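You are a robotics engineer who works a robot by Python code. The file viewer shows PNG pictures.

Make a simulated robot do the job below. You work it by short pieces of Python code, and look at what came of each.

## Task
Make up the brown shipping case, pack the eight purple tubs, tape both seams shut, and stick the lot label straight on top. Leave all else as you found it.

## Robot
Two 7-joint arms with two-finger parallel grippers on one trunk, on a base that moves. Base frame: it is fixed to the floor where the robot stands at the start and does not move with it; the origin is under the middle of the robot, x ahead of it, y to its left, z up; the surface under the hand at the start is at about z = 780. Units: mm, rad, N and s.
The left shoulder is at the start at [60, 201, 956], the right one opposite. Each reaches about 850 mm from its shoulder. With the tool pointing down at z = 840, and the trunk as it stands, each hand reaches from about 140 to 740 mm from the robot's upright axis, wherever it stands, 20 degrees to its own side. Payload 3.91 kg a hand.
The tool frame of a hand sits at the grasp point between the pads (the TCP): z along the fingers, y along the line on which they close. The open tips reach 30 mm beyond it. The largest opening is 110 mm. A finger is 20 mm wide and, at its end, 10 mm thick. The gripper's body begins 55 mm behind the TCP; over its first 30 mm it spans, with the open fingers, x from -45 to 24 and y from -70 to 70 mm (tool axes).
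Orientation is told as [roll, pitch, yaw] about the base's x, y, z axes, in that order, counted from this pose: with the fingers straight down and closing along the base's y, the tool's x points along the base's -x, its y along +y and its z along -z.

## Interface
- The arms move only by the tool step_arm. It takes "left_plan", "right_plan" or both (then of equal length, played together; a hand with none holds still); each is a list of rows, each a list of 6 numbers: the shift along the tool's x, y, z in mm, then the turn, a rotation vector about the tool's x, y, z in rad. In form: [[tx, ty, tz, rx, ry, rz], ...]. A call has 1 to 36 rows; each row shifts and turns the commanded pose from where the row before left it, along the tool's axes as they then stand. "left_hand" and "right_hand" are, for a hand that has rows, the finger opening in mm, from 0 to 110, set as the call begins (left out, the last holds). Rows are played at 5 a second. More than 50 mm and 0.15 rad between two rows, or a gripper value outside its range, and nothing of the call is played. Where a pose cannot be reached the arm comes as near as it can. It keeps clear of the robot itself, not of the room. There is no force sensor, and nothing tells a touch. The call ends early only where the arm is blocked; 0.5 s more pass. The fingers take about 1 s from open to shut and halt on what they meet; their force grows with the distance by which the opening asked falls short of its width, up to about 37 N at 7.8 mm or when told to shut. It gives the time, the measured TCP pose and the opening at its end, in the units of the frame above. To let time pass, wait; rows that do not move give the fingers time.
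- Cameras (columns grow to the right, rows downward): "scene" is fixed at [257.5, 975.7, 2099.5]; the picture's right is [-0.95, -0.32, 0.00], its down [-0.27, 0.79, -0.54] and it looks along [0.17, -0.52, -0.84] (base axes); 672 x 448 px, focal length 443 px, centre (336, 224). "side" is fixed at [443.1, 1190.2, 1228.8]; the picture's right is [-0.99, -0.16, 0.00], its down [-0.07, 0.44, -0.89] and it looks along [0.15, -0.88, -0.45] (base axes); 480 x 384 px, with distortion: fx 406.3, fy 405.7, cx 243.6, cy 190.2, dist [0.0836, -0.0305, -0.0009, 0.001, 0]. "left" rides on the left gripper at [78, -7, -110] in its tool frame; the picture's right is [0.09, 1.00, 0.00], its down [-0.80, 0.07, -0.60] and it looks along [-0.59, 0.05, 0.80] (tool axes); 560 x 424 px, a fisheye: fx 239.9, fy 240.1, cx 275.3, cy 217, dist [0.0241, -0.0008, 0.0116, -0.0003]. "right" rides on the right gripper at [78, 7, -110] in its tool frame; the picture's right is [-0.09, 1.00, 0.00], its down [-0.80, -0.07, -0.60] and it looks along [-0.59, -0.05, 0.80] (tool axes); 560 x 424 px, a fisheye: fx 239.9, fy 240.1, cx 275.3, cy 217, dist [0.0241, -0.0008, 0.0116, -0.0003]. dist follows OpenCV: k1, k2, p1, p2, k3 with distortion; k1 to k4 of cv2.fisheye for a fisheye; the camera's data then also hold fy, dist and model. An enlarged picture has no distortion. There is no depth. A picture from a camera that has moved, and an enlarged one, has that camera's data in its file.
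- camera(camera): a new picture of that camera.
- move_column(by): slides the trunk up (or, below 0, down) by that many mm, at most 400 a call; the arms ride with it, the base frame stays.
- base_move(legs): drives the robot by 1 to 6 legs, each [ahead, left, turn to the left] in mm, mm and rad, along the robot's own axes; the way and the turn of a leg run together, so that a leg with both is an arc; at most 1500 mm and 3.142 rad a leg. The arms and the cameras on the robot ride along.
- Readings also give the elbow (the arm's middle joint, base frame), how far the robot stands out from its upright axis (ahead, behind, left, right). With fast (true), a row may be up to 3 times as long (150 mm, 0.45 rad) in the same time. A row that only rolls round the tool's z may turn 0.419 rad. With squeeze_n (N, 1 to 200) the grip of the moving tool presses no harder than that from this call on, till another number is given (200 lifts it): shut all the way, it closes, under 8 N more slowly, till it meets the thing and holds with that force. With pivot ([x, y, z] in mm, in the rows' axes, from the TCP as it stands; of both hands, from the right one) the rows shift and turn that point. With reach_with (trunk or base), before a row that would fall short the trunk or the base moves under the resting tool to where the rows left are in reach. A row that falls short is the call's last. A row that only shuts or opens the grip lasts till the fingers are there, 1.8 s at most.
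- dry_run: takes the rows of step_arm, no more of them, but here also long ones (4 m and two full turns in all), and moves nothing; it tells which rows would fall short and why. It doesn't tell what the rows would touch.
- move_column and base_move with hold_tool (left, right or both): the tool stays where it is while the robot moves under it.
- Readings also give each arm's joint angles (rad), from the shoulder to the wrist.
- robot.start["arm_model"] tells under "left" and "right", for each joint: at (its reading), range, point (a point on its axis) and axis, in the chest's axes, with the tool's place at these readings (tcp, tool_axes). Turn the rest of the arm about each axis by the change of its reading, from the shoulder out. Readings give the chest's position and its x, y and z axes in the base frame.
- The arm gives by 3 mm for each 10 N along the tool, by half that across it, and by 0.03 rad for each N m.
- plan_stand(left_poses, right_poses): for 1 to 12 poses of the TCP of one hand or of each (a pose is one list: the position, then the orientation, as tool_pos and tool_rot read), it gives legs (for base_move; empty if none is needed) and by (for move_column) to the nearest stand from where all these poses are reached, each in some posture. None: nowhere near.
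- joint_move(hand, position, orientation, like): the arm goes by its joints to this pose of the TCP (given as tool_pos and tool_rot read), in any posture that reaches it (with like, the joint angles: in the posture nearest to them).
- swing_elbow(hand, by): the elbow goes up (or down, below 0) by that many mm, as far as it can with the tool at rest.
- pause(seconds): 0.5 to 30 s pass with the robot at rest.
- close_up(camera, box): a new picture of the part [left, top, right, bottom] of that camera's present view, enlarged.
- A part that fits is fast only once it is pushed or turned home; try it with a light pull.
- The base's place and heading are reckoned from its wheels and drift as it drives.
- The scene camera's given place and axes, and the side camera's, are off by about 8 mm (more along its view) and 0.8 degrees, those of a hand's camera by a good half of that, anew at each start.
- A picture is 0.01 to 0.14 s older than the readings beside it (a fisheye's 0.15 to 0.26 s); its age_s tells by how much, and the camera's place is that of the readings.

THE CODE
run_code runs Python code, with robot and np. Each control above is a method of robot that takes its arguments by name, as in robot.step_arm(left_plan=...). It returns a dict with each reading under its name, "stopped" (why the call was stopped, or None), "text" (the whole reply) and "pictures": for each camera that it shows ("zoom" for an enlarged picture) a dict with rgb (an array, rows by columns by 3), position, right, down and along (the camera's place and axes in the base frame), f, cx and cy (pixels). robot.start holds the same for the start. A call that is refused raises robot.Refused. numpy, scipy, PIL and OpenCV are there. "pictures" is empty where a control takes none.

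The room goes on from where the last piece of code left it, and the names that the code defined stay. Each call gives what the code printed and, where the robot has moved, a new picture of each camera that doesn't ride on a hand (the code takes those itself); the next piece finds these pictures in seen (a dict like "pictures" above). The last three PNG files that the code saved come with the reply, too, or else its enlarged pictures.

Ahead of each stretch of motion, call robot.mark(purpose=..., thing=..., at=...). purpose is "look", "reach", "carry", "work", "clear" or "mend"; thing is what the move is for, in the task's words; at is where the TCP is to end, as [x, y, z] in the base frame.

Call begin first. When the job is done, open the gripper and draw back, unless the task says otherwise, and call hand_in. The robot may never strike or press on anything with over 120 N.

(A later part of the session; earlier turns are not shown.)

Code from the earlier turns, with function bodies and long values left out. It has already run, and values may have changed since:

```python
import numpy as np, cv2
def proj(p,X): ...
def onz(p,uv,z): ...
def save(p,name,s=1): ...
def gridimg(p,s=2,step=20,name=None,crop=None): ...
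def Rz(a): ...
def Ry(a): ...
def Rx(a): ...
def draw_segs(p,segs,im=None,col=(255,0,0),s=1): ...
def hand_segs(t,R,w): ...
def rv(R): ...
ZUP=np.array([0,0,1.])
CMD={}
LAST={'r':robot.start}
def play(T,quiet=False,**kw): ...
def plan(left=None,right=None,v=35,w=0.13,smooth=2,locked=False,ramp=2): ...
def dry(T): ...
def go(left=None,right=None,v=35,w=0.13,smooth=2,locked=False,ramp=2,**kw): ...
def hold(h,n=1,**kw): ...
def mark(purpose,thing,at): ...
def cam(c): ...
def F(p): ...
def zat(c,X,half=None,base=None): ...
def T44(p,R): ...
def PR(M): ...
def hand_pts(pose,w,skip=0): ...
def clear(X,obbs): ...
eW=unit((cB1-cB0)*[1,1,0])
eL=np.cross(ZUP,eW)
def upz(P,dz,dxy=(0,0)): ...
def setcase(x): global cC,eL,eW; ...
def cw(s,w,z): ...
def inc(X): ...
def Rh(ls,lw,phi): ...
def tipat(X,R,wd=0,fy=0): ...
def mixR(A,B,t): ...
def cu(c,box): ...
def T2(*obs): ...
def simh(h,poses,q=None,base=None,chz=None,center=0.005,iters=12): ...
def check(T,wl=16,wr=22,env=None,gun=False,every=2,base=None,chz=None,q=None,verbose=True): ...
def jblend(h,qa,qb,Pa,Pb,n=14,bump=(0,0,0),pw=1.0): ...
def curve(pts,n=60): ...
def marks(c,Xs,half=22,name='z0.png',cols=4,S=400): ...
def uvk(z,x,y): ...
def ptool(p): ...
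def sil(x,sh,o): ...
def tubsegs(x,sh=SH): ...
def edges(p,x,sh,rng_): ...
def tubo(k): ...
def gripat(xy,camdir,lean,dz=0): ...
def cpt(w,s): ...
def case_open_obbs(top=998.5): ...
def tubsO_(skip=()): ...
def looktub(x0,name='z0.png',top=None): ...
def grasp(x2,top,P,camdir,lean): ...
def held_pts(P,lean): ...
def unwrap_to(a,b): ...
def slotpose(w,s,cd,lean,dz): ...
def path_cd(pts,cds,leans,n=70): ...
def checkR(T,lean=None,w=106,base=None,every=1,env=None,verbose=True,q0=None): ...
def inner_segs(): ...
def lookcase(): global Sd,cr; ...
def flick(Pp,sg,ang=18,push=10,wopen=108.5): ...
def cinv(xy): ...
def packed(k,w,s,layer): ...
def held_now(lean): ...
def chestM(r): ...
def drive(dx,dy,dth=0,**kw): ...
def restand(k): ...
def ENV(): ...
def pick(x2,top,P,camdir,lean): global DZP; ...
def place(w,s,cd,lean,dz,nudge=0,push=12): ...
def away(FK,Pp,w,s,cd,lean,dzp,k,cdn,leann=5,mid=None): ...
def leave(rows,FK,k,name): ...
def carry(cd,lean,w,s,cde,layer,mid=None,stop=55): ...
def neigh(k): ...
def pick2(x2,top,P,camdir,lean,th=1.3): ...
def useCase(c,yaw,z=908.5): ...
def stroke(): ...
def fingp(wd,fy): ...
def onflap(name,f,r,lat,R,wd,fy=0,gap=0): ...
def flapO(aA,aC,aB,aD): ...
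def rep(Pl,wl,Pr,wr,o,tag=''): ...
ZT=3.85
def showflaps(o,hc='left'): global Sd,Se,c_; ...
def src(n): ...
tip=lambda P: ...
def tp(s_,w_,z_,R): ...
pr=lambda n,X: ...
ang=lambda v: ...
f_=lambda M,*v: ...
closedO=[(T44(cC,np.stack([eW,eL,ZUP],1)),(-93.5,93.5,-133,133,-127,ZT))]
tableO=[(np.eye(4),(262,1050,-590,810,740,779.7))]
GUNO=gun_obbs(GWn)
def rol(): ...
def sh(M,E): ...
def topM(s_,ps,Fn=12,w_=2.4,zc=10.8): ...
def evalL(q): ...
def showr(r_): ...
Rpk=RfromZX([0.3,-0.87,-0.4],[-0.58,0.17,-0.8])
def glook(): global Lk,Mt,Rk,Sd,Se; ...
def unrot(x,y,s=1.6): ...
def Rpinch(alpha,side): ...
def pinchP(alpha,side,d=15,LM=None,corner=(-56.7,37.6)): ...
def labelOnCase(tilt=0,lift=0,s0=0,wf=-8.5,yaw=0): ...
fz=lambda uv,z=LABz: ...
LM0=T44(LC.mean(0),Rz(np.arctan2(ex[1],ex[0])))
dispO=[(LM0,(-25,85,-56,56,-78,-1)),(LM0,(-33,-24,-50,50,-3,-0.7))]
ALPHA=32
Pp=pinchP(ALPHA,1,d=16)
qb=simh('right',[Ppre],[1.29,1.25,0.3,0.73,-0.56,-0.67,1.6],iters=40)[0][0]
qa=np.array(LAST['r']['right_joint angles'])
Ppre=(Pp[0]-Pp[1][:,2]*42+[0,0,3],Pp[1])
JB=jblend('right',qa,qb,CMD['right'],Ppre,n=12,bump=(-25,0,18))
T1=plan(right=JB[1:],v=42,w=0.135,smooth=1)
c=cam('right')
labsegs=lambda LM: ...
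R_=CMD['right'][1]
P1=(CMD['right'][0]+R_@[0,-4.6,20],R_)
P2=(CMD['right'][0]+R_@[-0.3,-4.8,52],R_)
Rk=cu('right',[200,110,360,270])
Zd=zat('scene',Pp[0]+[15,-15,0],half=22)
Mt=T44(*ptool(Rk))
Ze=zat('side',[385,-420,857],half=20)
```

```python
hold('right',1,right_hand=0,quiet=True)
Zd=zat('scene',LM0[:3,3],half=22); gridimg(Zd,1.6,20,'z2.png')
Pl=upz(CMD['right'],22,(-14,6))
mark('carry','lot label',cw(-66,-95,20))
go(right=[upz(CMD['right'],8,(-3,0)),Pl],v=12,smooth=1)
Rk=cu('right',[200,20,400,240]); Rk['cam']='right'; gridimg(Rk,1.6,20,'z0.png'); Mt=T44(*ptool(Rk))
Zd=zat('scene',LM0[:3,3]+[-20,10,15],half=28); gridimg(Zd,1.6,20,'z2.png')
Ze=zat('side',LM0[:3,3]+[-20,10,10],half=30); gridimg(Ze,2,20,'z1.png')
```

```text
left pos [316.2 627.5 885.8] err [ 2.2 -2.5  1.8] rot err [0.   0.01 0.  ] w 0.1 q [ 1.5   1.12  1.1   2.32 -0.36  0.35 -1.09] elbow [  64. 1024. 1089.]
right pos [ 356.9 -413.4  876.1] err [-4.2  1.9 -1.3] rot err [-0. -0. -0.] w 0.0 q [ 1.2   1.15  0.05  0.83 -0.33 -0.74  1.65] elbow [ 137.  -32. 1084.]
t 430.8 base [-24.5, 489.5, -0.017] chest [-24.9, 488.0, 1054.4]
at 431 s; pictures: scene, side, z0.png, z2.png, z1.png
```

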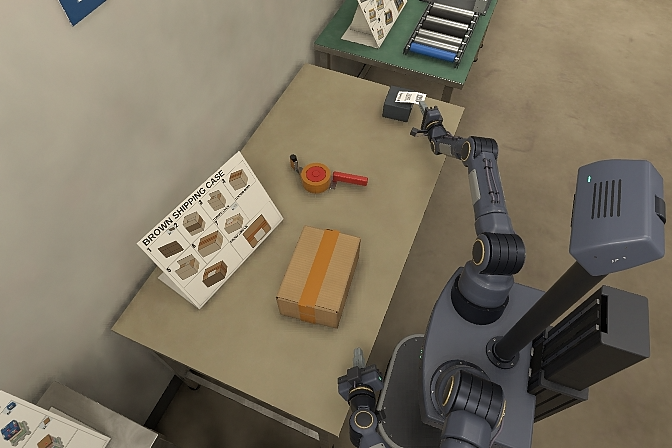

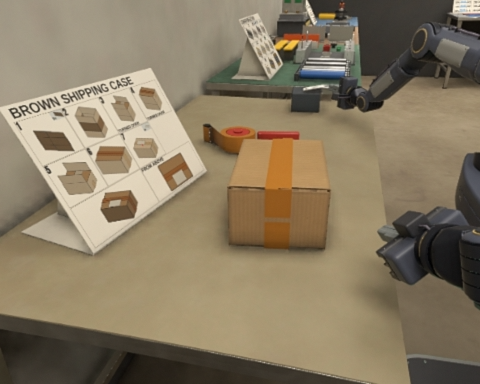

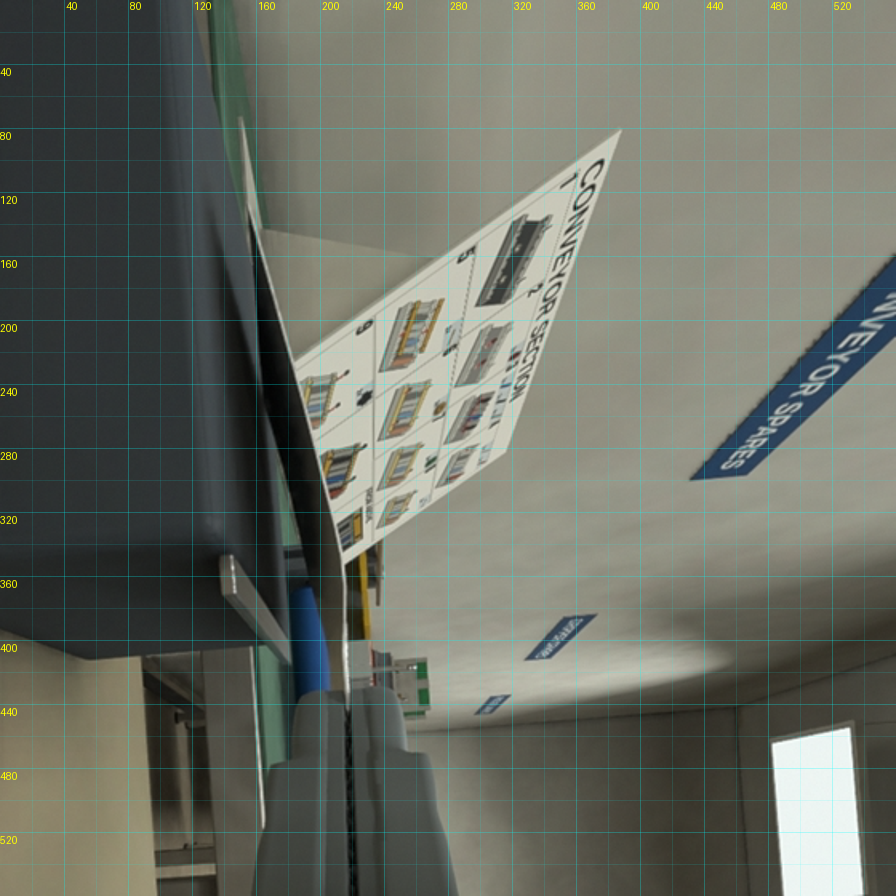

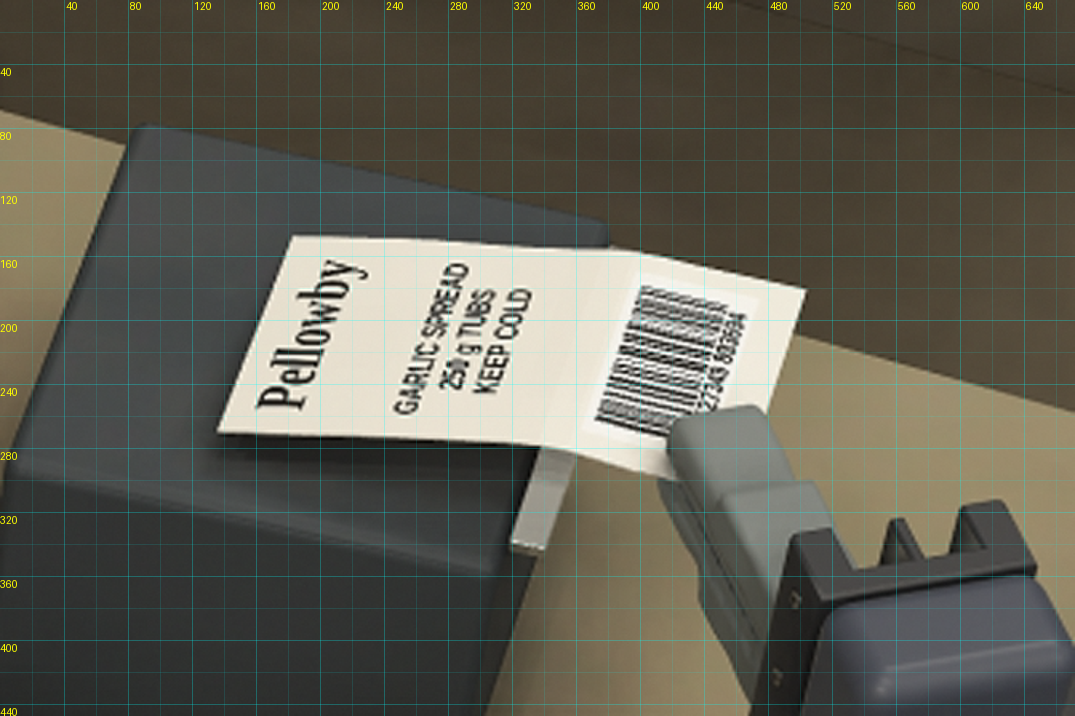

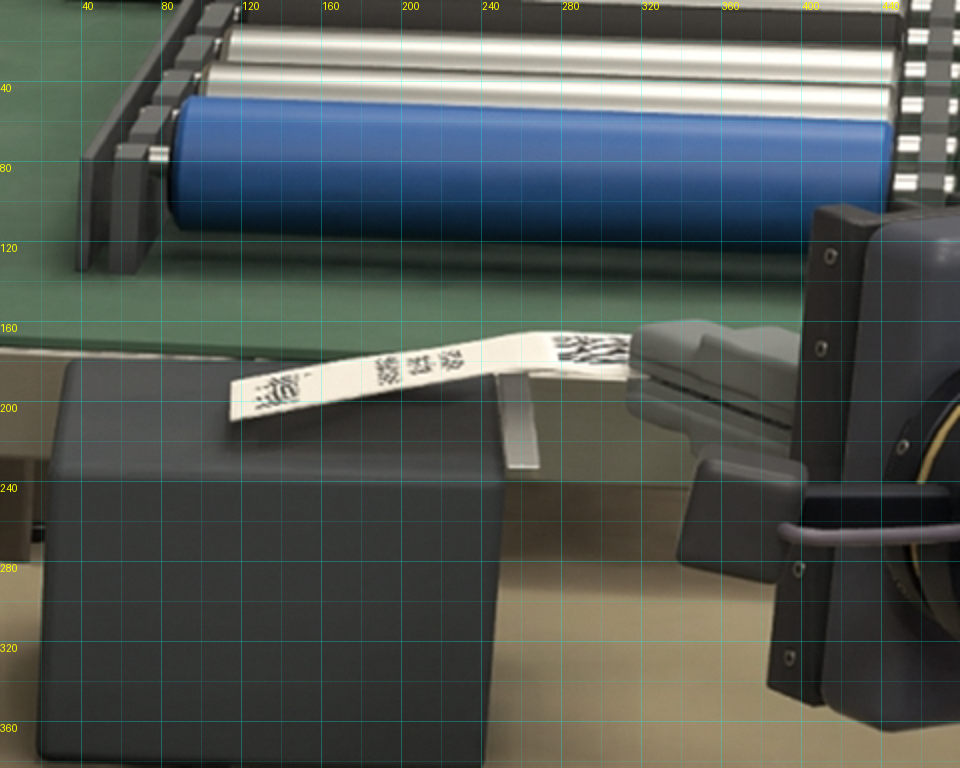

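```python
Mti=np.linalg.inv(Mt)
for nm,a,b in(('FL',(136,269.5),(114.5,209.5)),('FR',(183,147),(114.5,190)),('bendL',(343,279),(252,185)),('bendR',(385,154),(263,165))):
    X,e=T2((Zd,a),(Ze,b)); print(nm,X.round(1),e,'in tool',(Mti@np.append(X,1))[:3].round(1))
X,e=T2((Zd,(136,269.5)),(Rk,(149.5,73))); print('FL hand',X.round(1),e)
print(Mt.round(3))
```

```text
FL [ 474.3 -417.8  864.7] [0.3, 0.3] in tool [ 97.4 -11.9  65.8]
FR [ 475.2 -492.3  857.3] [0.5, 0.5] in tool [ 58.6 -19.3 129.5]
bendL [ 407.1 -423.1  876.5] [2.9, 2.9] in tool [37.6  0.1 34.7]
bendR [ 403.9 -493.8  871.7] [1.0, 1.0] in tool [-2.6 -4.7 92.9]
FL hand [ 475.1 -410.8  867.4] [3.1, 3.1]
[[   0.85   -0.      0.53  356.83]
 [   0.53    0.     -0.85 -413.63]
 [   0.      1.      0.    876.23]
 [   0.      0.      0.      1.  ]]
at 431 s; pictures: none, as the robot has not moved
```

```python
P1=upz(CMD['right'],45,(-6,10)); P2=upz(CMD['right'],85,(0,60))
go(right=[P1,P2],v=26,smooth=1)
Rk=cam('right'); gridimg(Rk,2,20,'z0.png'); Mt=T44(*ptool(Rk))
X=f_(Mt,45,-20,60)
Zd=zat('scene',X,half=28); gridimg(Zd,1.6,20,'z2.png')
Ze=zat('side',X,half=30); gridimg(Ze,2,20,'z1.png')
```

```text
left pos [316.2 627.7 885.8] err [ 2.2 -2.3  1.8] rot err [0.   0.01 0.  ] w 0.1 q [ 1.5   1.12  1.1   2.32 -0.36  0.35 -1.09] elbow [  64. 1024. 1089.]
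right pos [ 356.2 -352.7  961.1] err [-4.9  2.6 -1.3] rot err [-0. -0. -0.] w 0.0 q [ 1.16  0.82  0.06  1.29 -0.22 -0.84  1.52] elbow [ 127.   -9. 1191.]
t 432.6 base [-24.5, 489.5, -0.017] chest [-24.9, 488.1, 1054.4]
at 433 s; pictures: scene, side, z0.png, z2.png, z1.png
```

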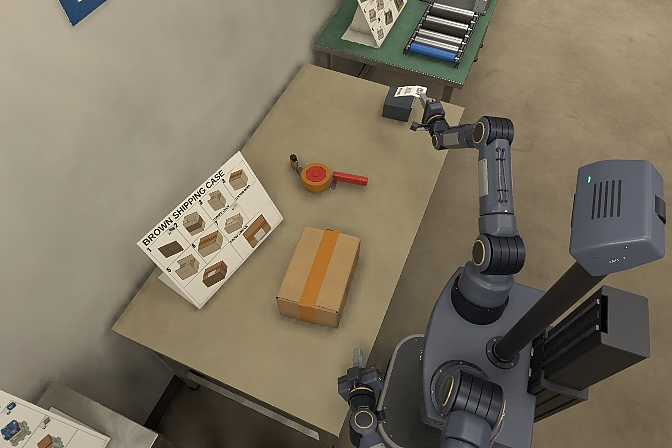

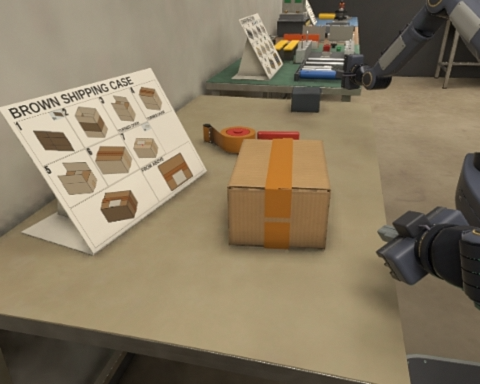

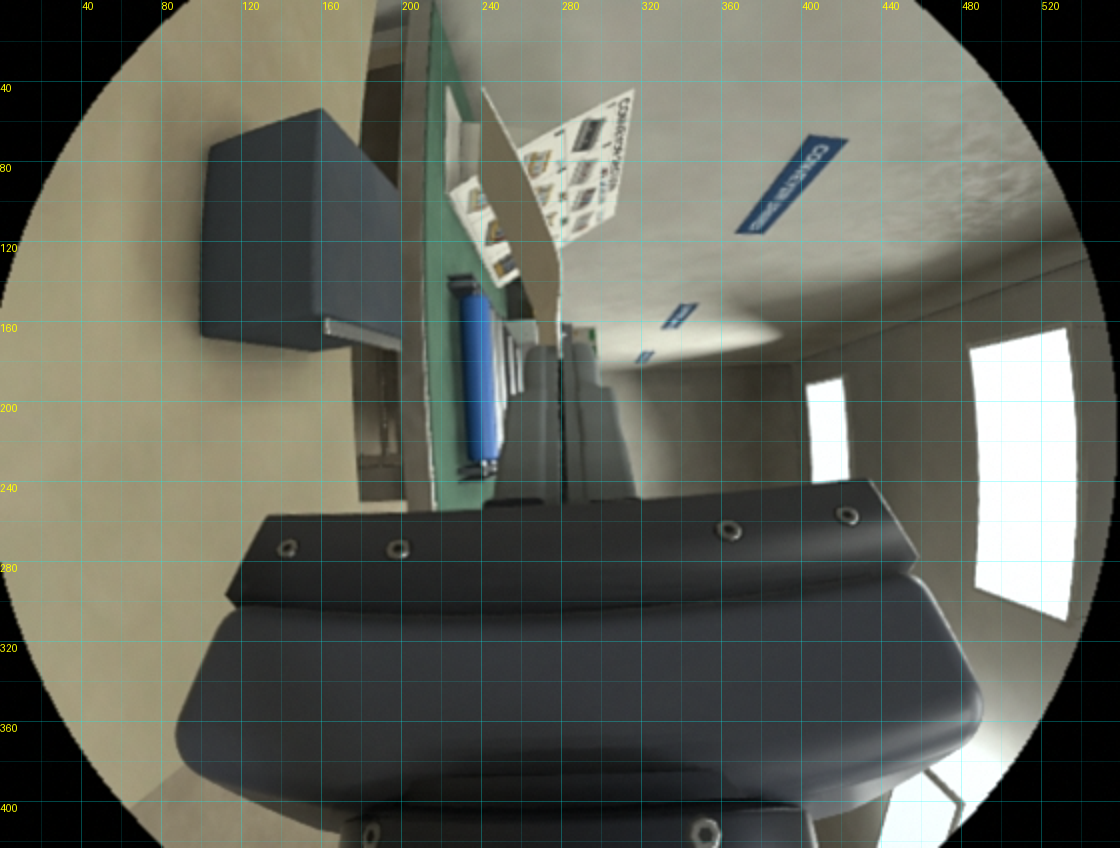

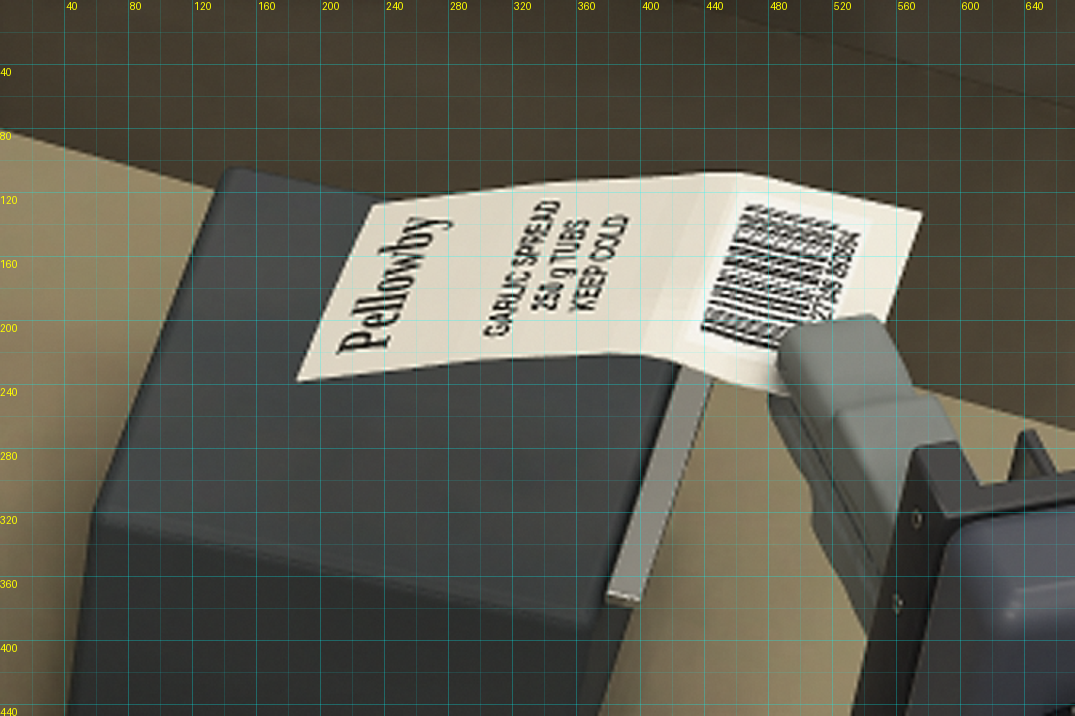

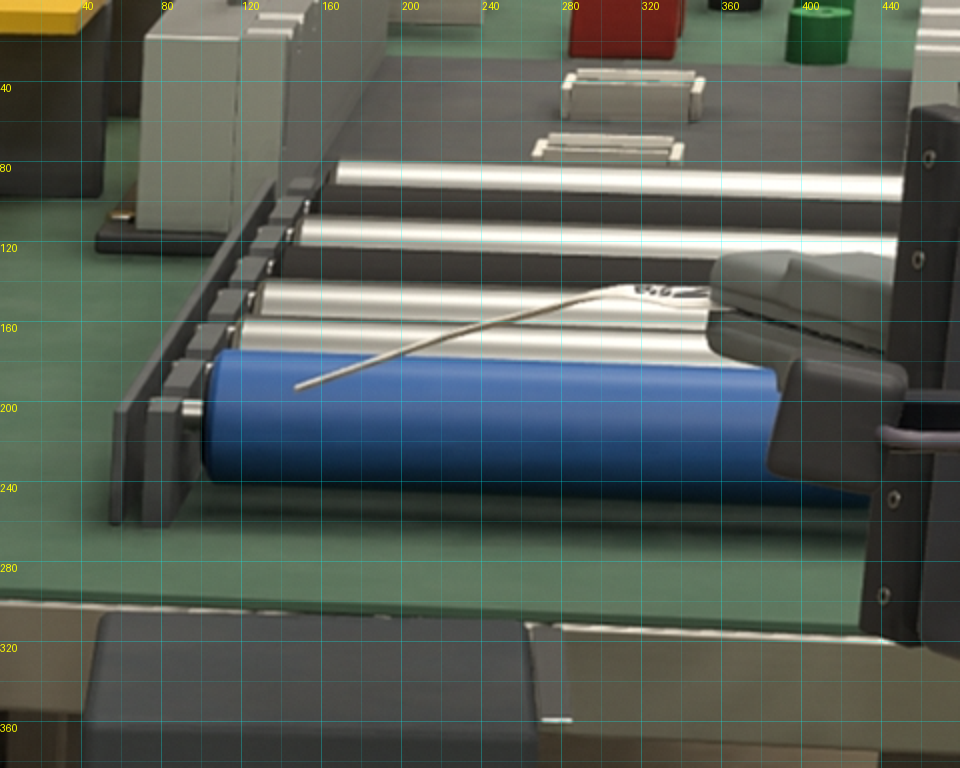

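```python
Mti=np.linalg.inv(Mt); LP={}
for nm,a,b,c_ in(('FL',(185,238),(146.5,194),(241.5,43.5)),('FR',(233,127.5),(147,192),None),('h1L',(410,221),(305,145),(279,128)),('h1R',(455,108),(310,142),None)):
    o_=[(Zd,a),(Ze,b)]; X,e=T2(*o_); LP[nm]=(Mti@np.append(X,1))[:3]; print(nm,X.round(1),e,'in tool',LP[nm].round(1))
    if c_: X,e=T2((Zd,a),(Rk,c_)); print('    with hand cam',X.round(1),e,(Mti@np.append(X,1))[:3].round(1))
print(np.linalg.norm(LP['FL']-LP['FR']),np.linalg.norm(LP['FL']-LP['h1L']))
Xs=[cw(128,88,0),cw(128,-92,0),cw(-132,95,0),cw(-135,-90,0)]
Zs=marks('scene',Xs,half=12,name='z0.png',cols=2,S=380)
Zq=marks('side',Xs,half=14,name='z1.png',cols=2,S=380)
```

```text
FL [ 470.8 -355.5  943.7] [0.3, 0.3] in tool [ 95.3 -16.1  61.9]
    with hand cam [ 470.7 -358.4  941.5] [0.3, 0.3] [ 93.7 -18.3  64.2]
FR [ 470.9 -426.4  931.3] [0.3, 0.3] in tool [ 57.7 -28.5 122.1]
h1L [ 401.7 -359.7  966. ] [0.0, 0.0] in tool [34.5  6.3 28.8]
    with hand cam [ 404.6 -362.6  962.3] [2.8, 2.8] [35.4  2.6 32.8]
h1R [ 398.9 -427.7  956.2] [2.1, 2.1] in tool [-4.  -3.5 84.9]
71.98441273303376 72.70828129294905
scene 0 pred 287 184
scene 1 pred 283 184
scene 2 pred 284 185
scene 3 pred 286 193
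side 0 pred 241 193
side 1 pred 243 190
side 2 pred 236 190
side 3 pred 235 192
at 433 s; pictures: z0.png, z1.png
```

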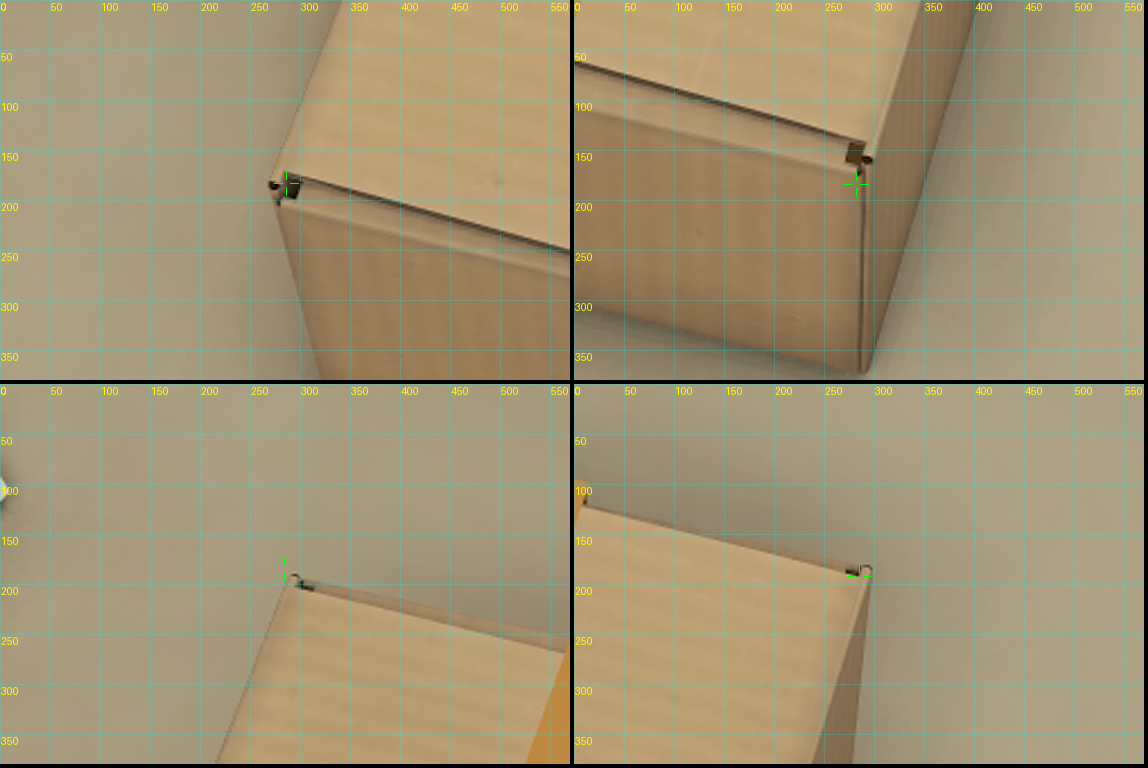

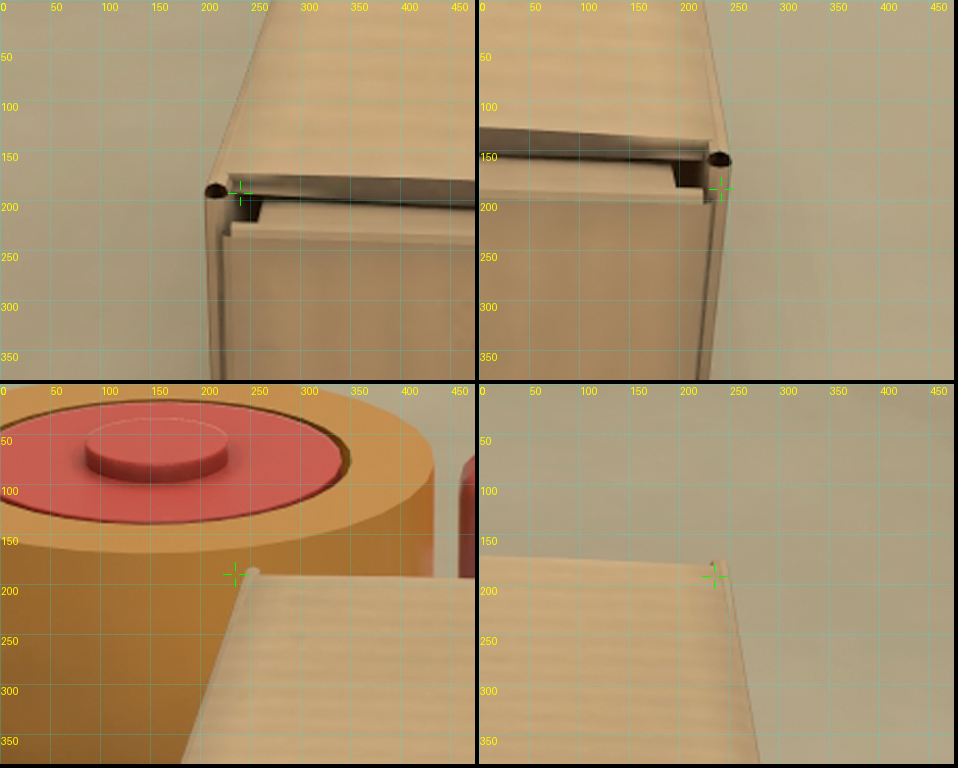

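```python
k1=T2((Zs[0],uvk(Zs[0],274,186)),(Zq[0],uvk(Zq[0],215,191))); k2=T2((Zs[1],uvk(Zs[1],293,160)),(Zq[1],uvk(Zq[1],240,160))); print(k1,k2)
cs=np.array([onz(F(Zs[0]),uvk(Zs[0],274,186),907),onz(F(Zs[1]),uvk(Zs[1],293,160),907),onz(F(Zs[3]),uvk(Zs[3],292,185),907.2),onz(F(Zs[2]),uvk(Zs[2],295,194),907.2)]); print(cs.round(1),cs.mean(0).round(1))
print('far side',ang(cs[0]-cs[3])-90,'near side',ang(cs[1]-cs[2])-90,'left end',ang(cs[0]-cs[1]),'right end',ang(cs[3]-cs[2]))
Sd=zat('scene',cw(0,0,0),half=62); Se=zat('side',cw(60,0,-20),half=65); save(Sd,'z0.png',2); save(Se,'z1.png',2)
```

```text
(array([593.09, 539.46, 907.66]), [0.3, 0.3]) (array([410.59, 527.25, 907.67]), [0.3, 0.3])
[[593.  539.2 907. ]
 [410.3 527.1 907. ]
 [419.3 267.7 907.2]
 [601.5 279.9 907.2]] [506.  403.5 907.1]
far side 1.8827446385530209 near side 1.9694383673181193 left end 3.8069076231781143 right end 3.819484268391529
at 433 s; pictures: z0.png, z1.png
```

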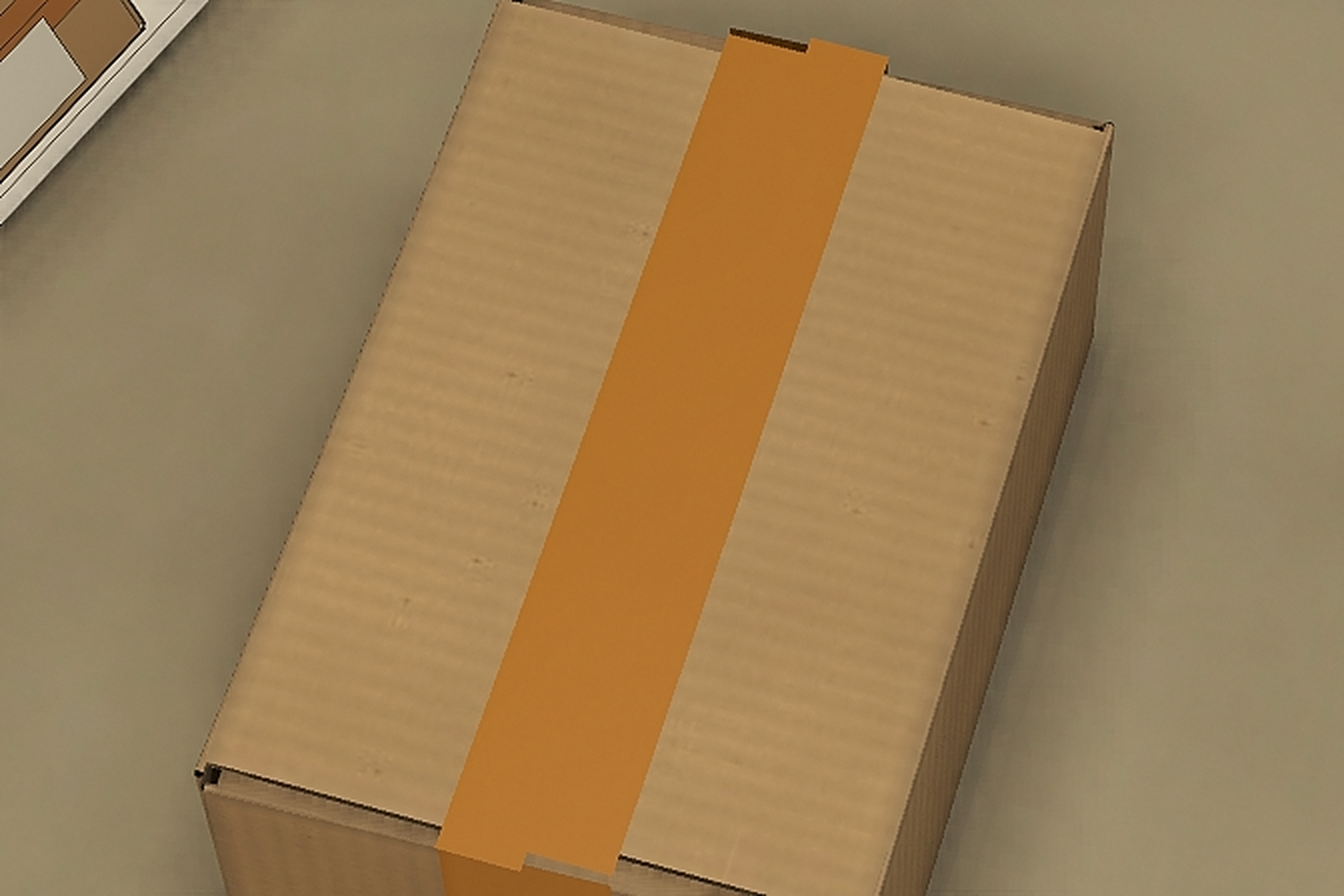

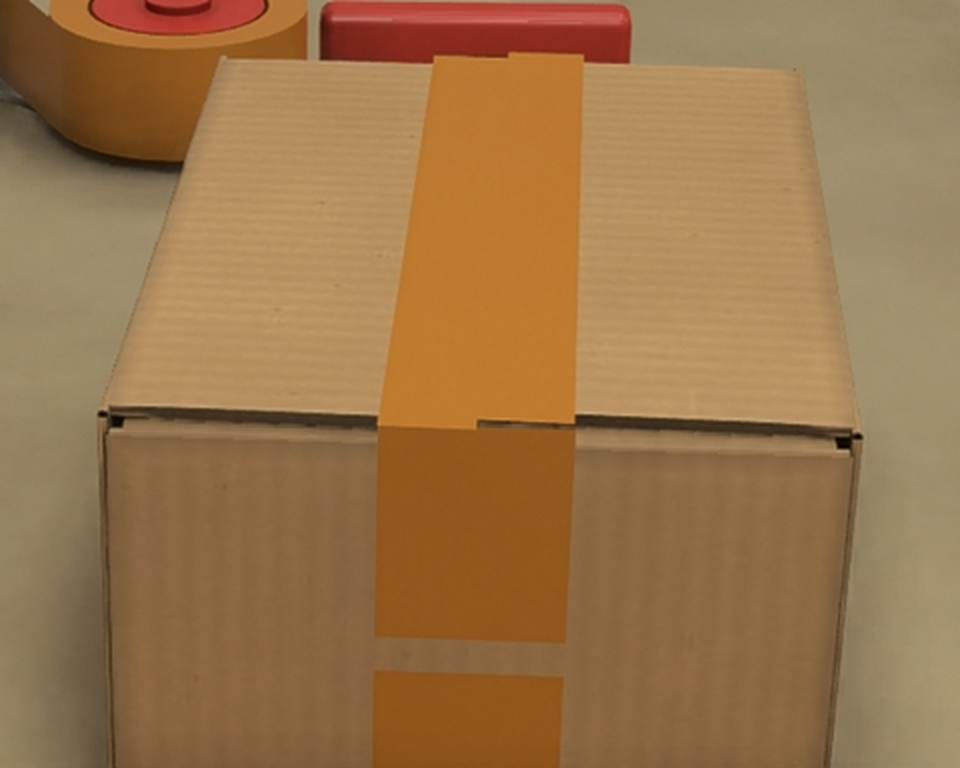

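```python
useCase((506.0,403.5),1.92,906.8); closedO=[(T44(cC,np.stack([eW,eL,ZUP],1)),(-93.5,93.5,-133,133,-127,ZT))]
# label frame (flat) in the tool: origin at the pinched corner, x along its length, y toward the pinched long side
a0=np.radians(ALPHA); exT=np.array([np.cos(a0),0,np.sin(a0)]); eyT=np.array([np.sin(a0),0,-np.cos(a0)]); NLt=np.array([-1.2,0,10.5])
LT=T44(NLt,np.stack([exT,eyT,np.cross(exT,eyT)],1)); print(LT[:3,2])
for k in LP: print(k,(np.linalg.inv(LT)@np.append(LP[k],1))[:3].round(1))
def labP(s0,w0,h,roll=10,pitch=0,yaw=0):
    M=T44(cw(s0,w0,ZT+h),Rz(np.radians(yaw))@np.stack([eL,-eW,ZUP],1)@Ry(np.radians(roll))@Rx(np.radians(pitch)))
    return PR(M@np.linalg.inv(LT))
Pfin=labP(-57,-84.5,17.5); Phov=labP(-57,-84.5,62,6,-3)
print(Pfin[0].round(1),'hand clear',round(clear(hand_pts(Pfin,0),closedO),1),'hover',Phov[0].round())
qa=np.array(LAST['r']['right_joint angles']); qb=simh('right',[Phov],[1.26,1.16,1.01,2.36,-0.63,-0.46,0.61],iters=40)[0][0]; print(qa.round(2),qb.round(2))
CP=curve([CMD['right'][0],[395,-150,985],[425,80,1000],[420,260,992],Phov[0]],n=16)
WPr=[(X,mixR(CMD['right'][1],Phov[1],min(1,1.05*i/(len(CP)-1)))) for i,X in enumerate(CP)]
def pressP(s_,w_,z_,wd=8,R=None):
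    R=Rh(30,0,90) if R is None else R; return tipat(cw(s_,w_,ZT+z_),R,wd,0)
Plh=pressP(140,-47,45)
WPl=[(np.array([370,615,945.]),mixR(Rpk,Plh[1],0.4)),Plh]
TT=plan(left=WPl,right=WPr[1:],v=40,w=0.13,smooth=1); print(len(TT['right']))
O_=check(TT,8,0,env=closedO+tableO+GUNO+dispO,every=2); dry(TT);
```

```text
[-0.  1.  0.]
FL [109.1   7.5 -16.1]
FR [109.1 -63.4 -28.5]
h1L [40.   3.4  6.3]
h1R [ 37.1 -64.6  -3.5]
[414.1 338.9 928.9] hand clear 1.0 hover [414. 339. 973.]
[ 1.16  0.82  0.06  1.29 -0.22 -0.84  1.52] [ 1.28  1.16  1.04  2.4  -0.8  -0.61  0.5 ]
20
0 L env 59 R env 109 arms 279 hands 714 armenv 96 134 l [ 1.48  1.11  1.1   2.31 -0.36  0.36 -1.09] r [ 1.15  0.81  0.07  1.31 -0.24 -0.84  1.53]
2 L env 77 R env 131 arms 279 hands 669 armenv 114 142 l [ 1.4   1.03  1.13  2.28 -0.35  0.39 -1.05] r [ 1.16  0.72  0.09  1.52 -0.4  -0.96  1.57]
4 L env 77 R env 138 arms 279 hands 625 armenv 135 151 l [ 1.31  0.94  1.16  2.23 -0.33  0.44 -1.02] r [ 1.15  0.63  0.1   1.73 -0.56 -1.07  1.59]
6 L env 65 R env 145 arms 279 hands 559 armenv 129 159 l [ 1.21  0.87  1.17  2.17 -0.34  0.5  -0.99] r [ 1.13  0.57  0.11  1.9  -0.71 -1.16  1.58]
8 L env 55 R env 151 arms 279 hands 497 armenv 122 165 l [ 1.1   0.82  1.16  2.11 -0.35  0.56 -0.97] r [ 1.1   0.52  0.13  2.03 -0.83 -1.2   1.55]
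10 L env 50 R env 156 arms 279 hands 437 armenv 117 170 l [ 0.99  0.77  1.13  2.04 -0.37  0.63 -0.95] r [ 1.04  0.49  0.16  2.14 -0.93 -1.22  1.5 ]
12 L env 47 R env 137 arms 279 hands 375 armenv 114 160 l [ 0.86  0.75  1.09  1.96 -0.41  0.7  -0.93] r [ 0.98  0.49  0.19  2.24 -1.02 -1.23  1.44]
14 L env 45 R env 99 arms 279 hands 320 armenv 112 110 l [ 0.74  0.74  1.05  1.88 -0.45  0.77 -0.92] r [ 0.9   0.52  0.23  2.32 -1.07 -1.21  1.36]
16 L env 45 R env 58 arms 279 hands 257 armenv 113 70 l [ 0.62  0.74  1.    1.79 -0.5   0.85 -0.92] r [ 0.8   0.58  0.27  2.36 -1.1  -1.17  1.27]
18 L env 47 R env 33 arms 255 hands 183 armenv 114 51 l [ 0.53  0.75  0.96  1.72 -0.54  0.92 -0.92] r [ 0.69  0.71  0.31  2.39 -1.01 -1.16  1.11]
19 L env 48 R env 32 arms 244 hands 169 armenv 115 49 l [ 0.51  0.75  0.96  1.71 -0.55  0.94 -0.92] r [ 0.66  0.74  0.32  2.4  -0.97 -1.17  1.06]
20 rows; every row is in reach
at 433 s; pictures: scene, side
```

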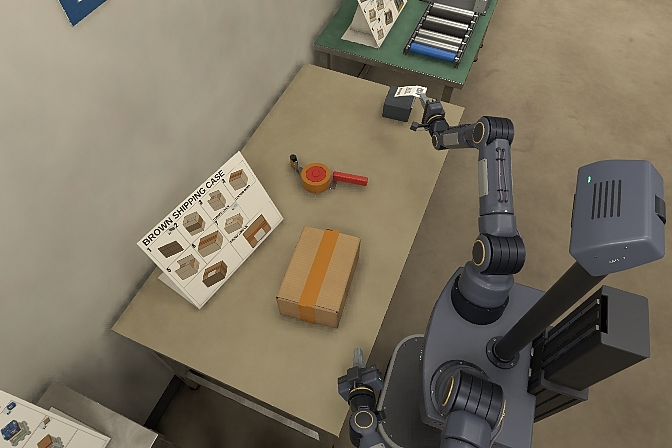

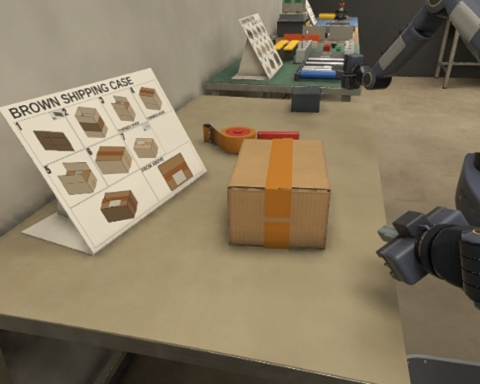

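```python
mark('carry','lot label',Pfin[0])
play(TT,left_hand=8)
def lablook(hs=30):
    global Rk,Lk,Zd,Ze,Mt,c
    X=cw(0,-47,25)
    Zd=zat('scene',X,half=hs); gridimg(Zd,1.6,20,'z0.png')
    c=cam('left'); uu,vv=proj(F(c),X); Lk=cu('left',[uu-60,vv-70,uu+60,vv+50]); Lk['cam']='left'; gridimg(Lk,1.6,20,'z1.png')
    Rk=cu('right',[180,10,380,210]); Rk['cam']='right'; gridimg(Rk,1.6,20,'z2.png'); Mt=T44(*ptool(Rk))
lablook()
```

```text
left pos [456.7 554.9 988. ] err [ 2.9 -1.9  1.4] rot err [0.   0.01 0.  ] w 7.8 q [ 0.53  0.78  1.    1.71 -0.6   0.96 -0.88] elbow [ 247.  878. 1241.]
right pos [412.  340.3 971.7] err [-2.1  1.5 -0.9] rot err [ 0.   -0.01 -0.01] w 0.0 q [ 0.65  0.76  0.31  2.42 -0.96 -1.2   1.03] elbow [ 212.   66. 1238.]
t 437.6 base [-24.5, 489.5, -0.017] chest [-23.2, 488.8, 1056.5]
at 438 s; pictures: scene, side, z0.png, z1.png, z2.png
```

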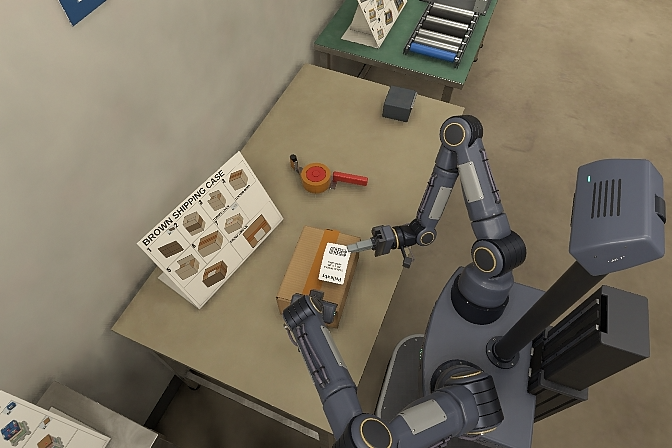

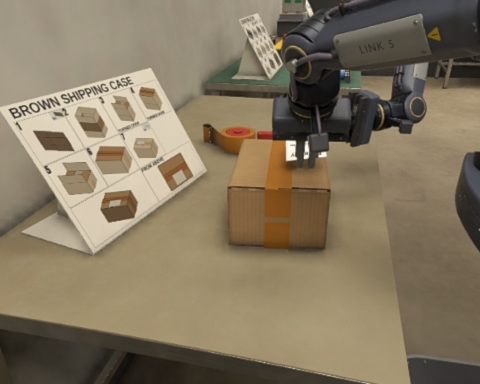

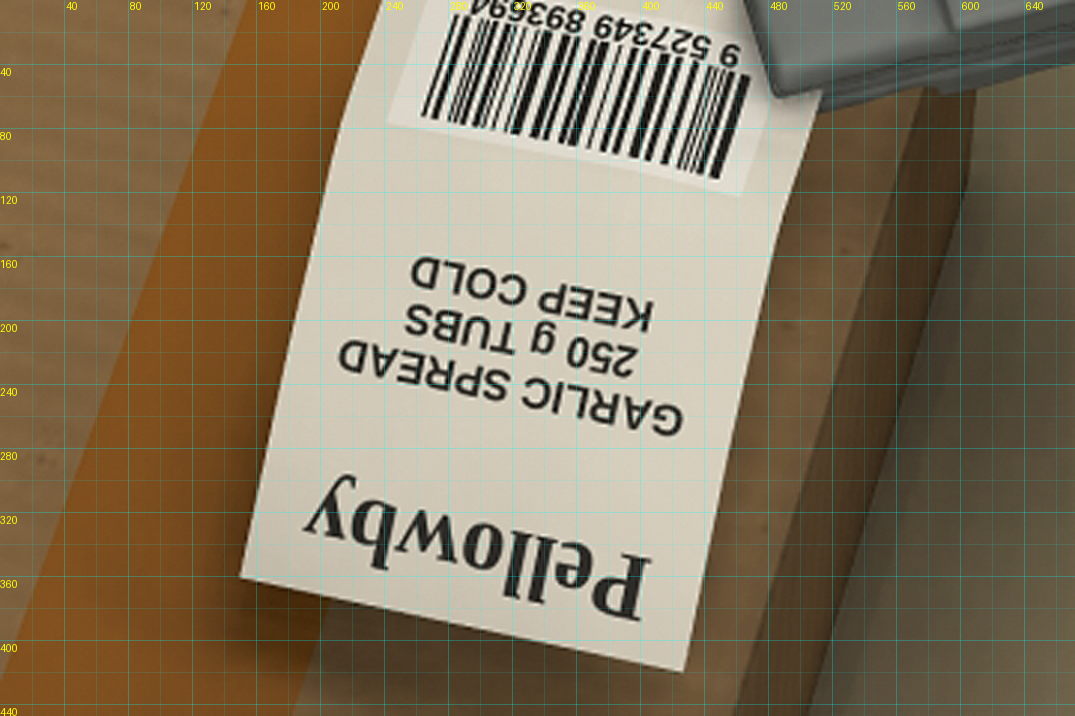

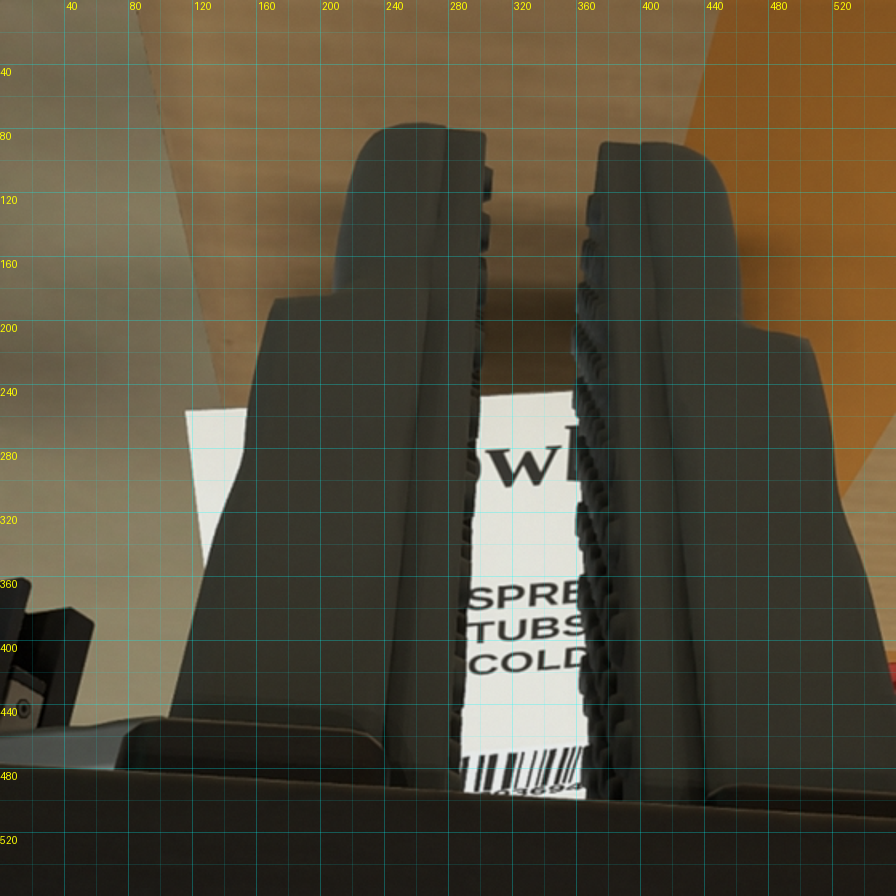

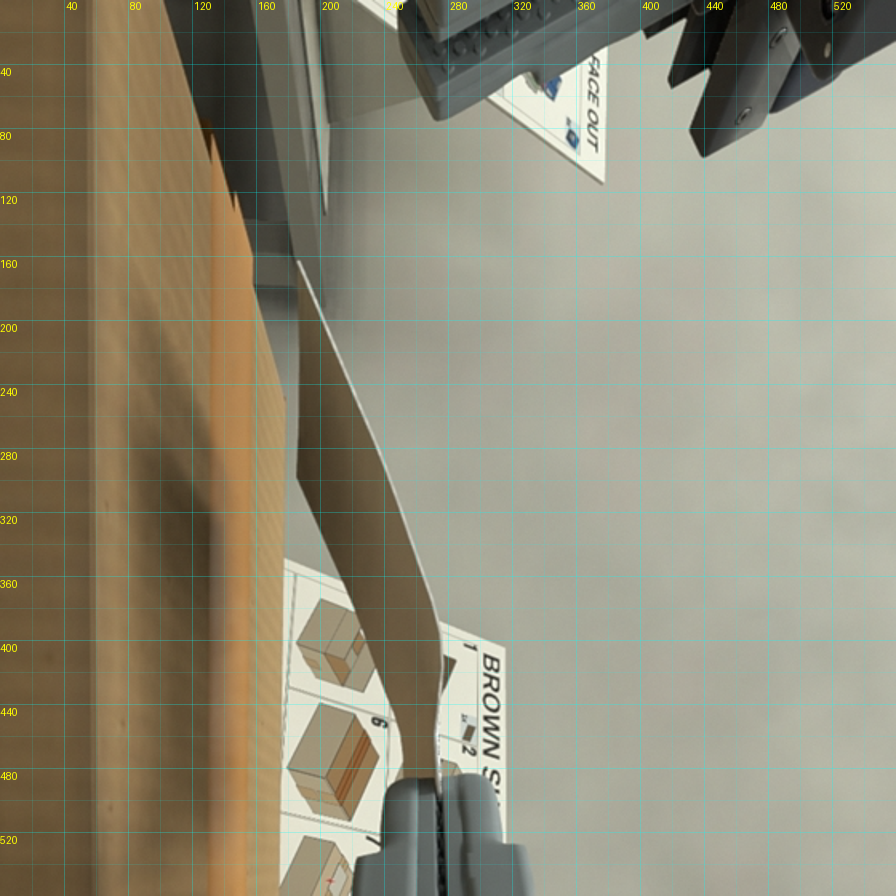

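```python
top=lambda X:(inc(X)-[0,0,ZT]).round(1)
X1,e=T2((Zd,(427,420)),(Rk,(186,163)),(Lk,(115.5,256.5))); print('free near corner',top(X1),e)
X2,e=T2((Zd,(149.5,361)),(Rk,(185,298))); print('free far corner',top(X2),e)
d=inc(X2)-inc(X1); print('end edge: length',np.linalg.norm(d).round(1),'yaw',np.degrees(np.arctan2(d[0],d[1])).round(2),'tilt',np.degrees(np.arcsin(d[2]/np.linalg.norm(d))).round(1))
print('model pinched corner',top((Mt@LT)[:3,3]))
Zd2=zat('scene',cw(-25,-47,45),half=36); gridimg(Zd2,1.8,20,'z0.png')
Ze=zat('side',cw(0,-47,35),half=30); gridimg(Ze,2,20,'z1.png')
```

```text
free near corner [ 54.6 -86.1  31.3] [0.9, 1.2, 1.6]
free far corner [ 53.  -11.7  20.5] [0.0, 0.0]
end edge: length 75.2 yaw -1.22 tilt -8.3
model pinched corner [-54.9 -87.3  62.1]
at 438 s; pictures: z0.png, z1.png
```

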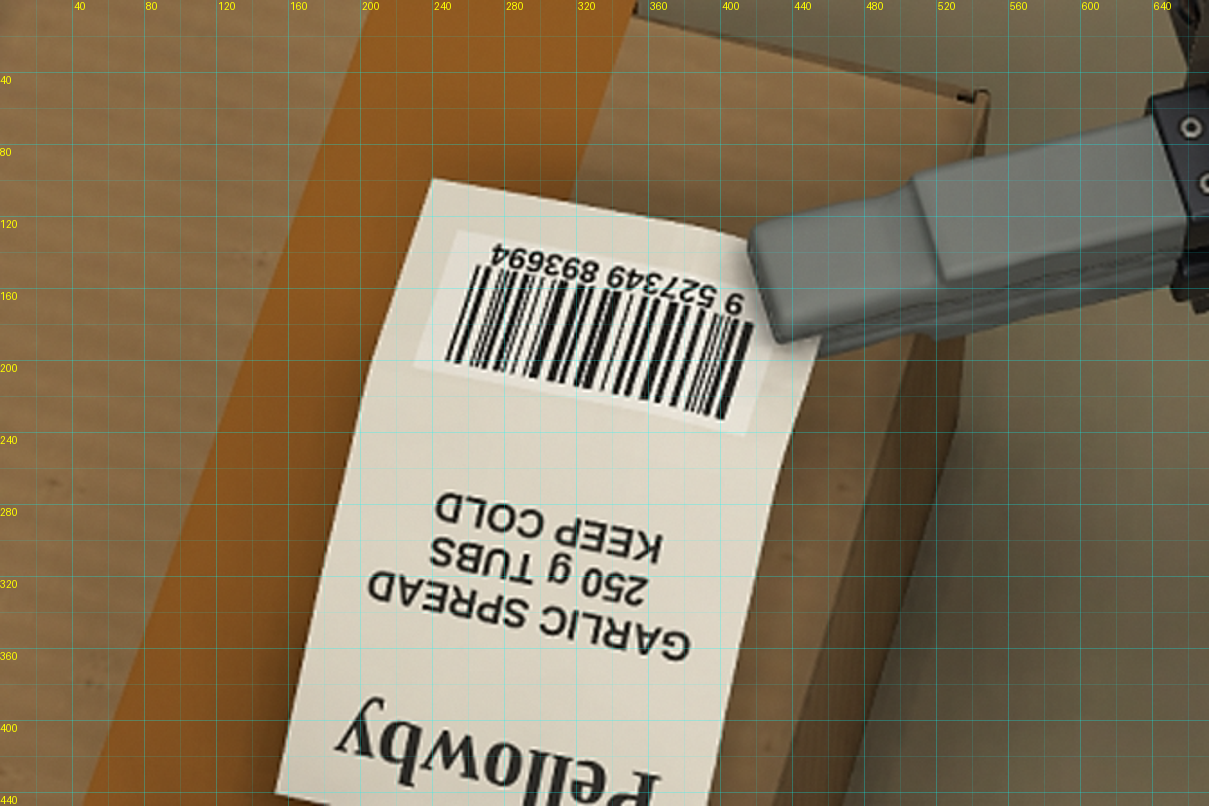

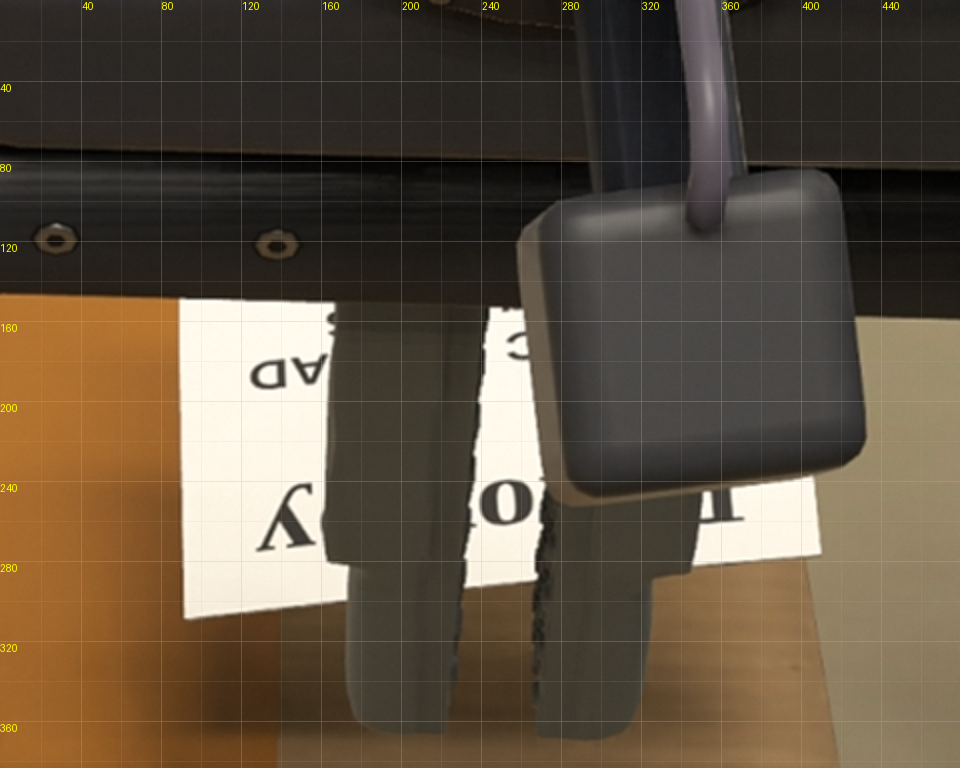

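```python
X1,e=T2((Zd,(427,420)),(Rk,(186,163)),(Ze,(410,276.5))); print('free near corner',top(X1),e)
X2,e=T2((Zd,(149.5,361)),(Rk,(185,298)),(Ze,(91.5,309))); print('free far corner',top(X2),e)
d=inc(X2)-inc(X1); print('end edge: length',np.linalg.norm(d).round(1),'yaw',np.degrees(np.arctan2(d[0],d[1])).round(2),'tilt',np.degrees(np.arcsin(d[2]/np.linalg.norm(d))).round(1))
X1b,e=T2((Zd,(427,420)),(Ze,(410,276.5))); X2b,e2=T2((Zd,(149.5,361)),(Ze,(91.5,309))); print(top(X1b),top(X2b),e,e2)
# held far corner: on the scene ray, 75.5 across and tilted as the free end
for h_ in (48,51,54): print(h_,top(onz(F(Zd2),(240.5,99),cC[2]+ZT+h_)))
for uv in((254,128),(229,203),(414,242)): print(top(onz(F(Zd2),uv,cC[2]+ZT+52)))
print('tool vs cmd rot',np.degrees(rv(Mt[:3,:3]@CMD['right'][1].T)).round(2),(Mt[:3,3]-CMD['right'][0]).round(1))
```

```text
free near corner [ 54.4 -86.2  32.2] [0.4, 0.3, 0.5]
free far corner [ 53.1 -11.4  20.2] [0.3, 0.3, 0.4]
end edge: length 75.8 yaw -0.99 tilt -9.1
[ 53.7 -86.2  31.4] [ 52.6 -11.3  19.5] [0.2, 0.2] [0.2, 0.2]
48 [-57.3  -7.1  48. ]
51 [-55.6  -7.6  51. ]
54 [-53.9  -8.2  54. ]
[-46.1 -15.   52. ]
[-17.8 -15.3  52. ]
[-20.9 -74.7  52. ]
tool vs cmd rot [ 0.22 -0.42 -0.34] [-2.9  2.1  0. ]
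at 438 s; pictures: none, as the robot has not moved
```

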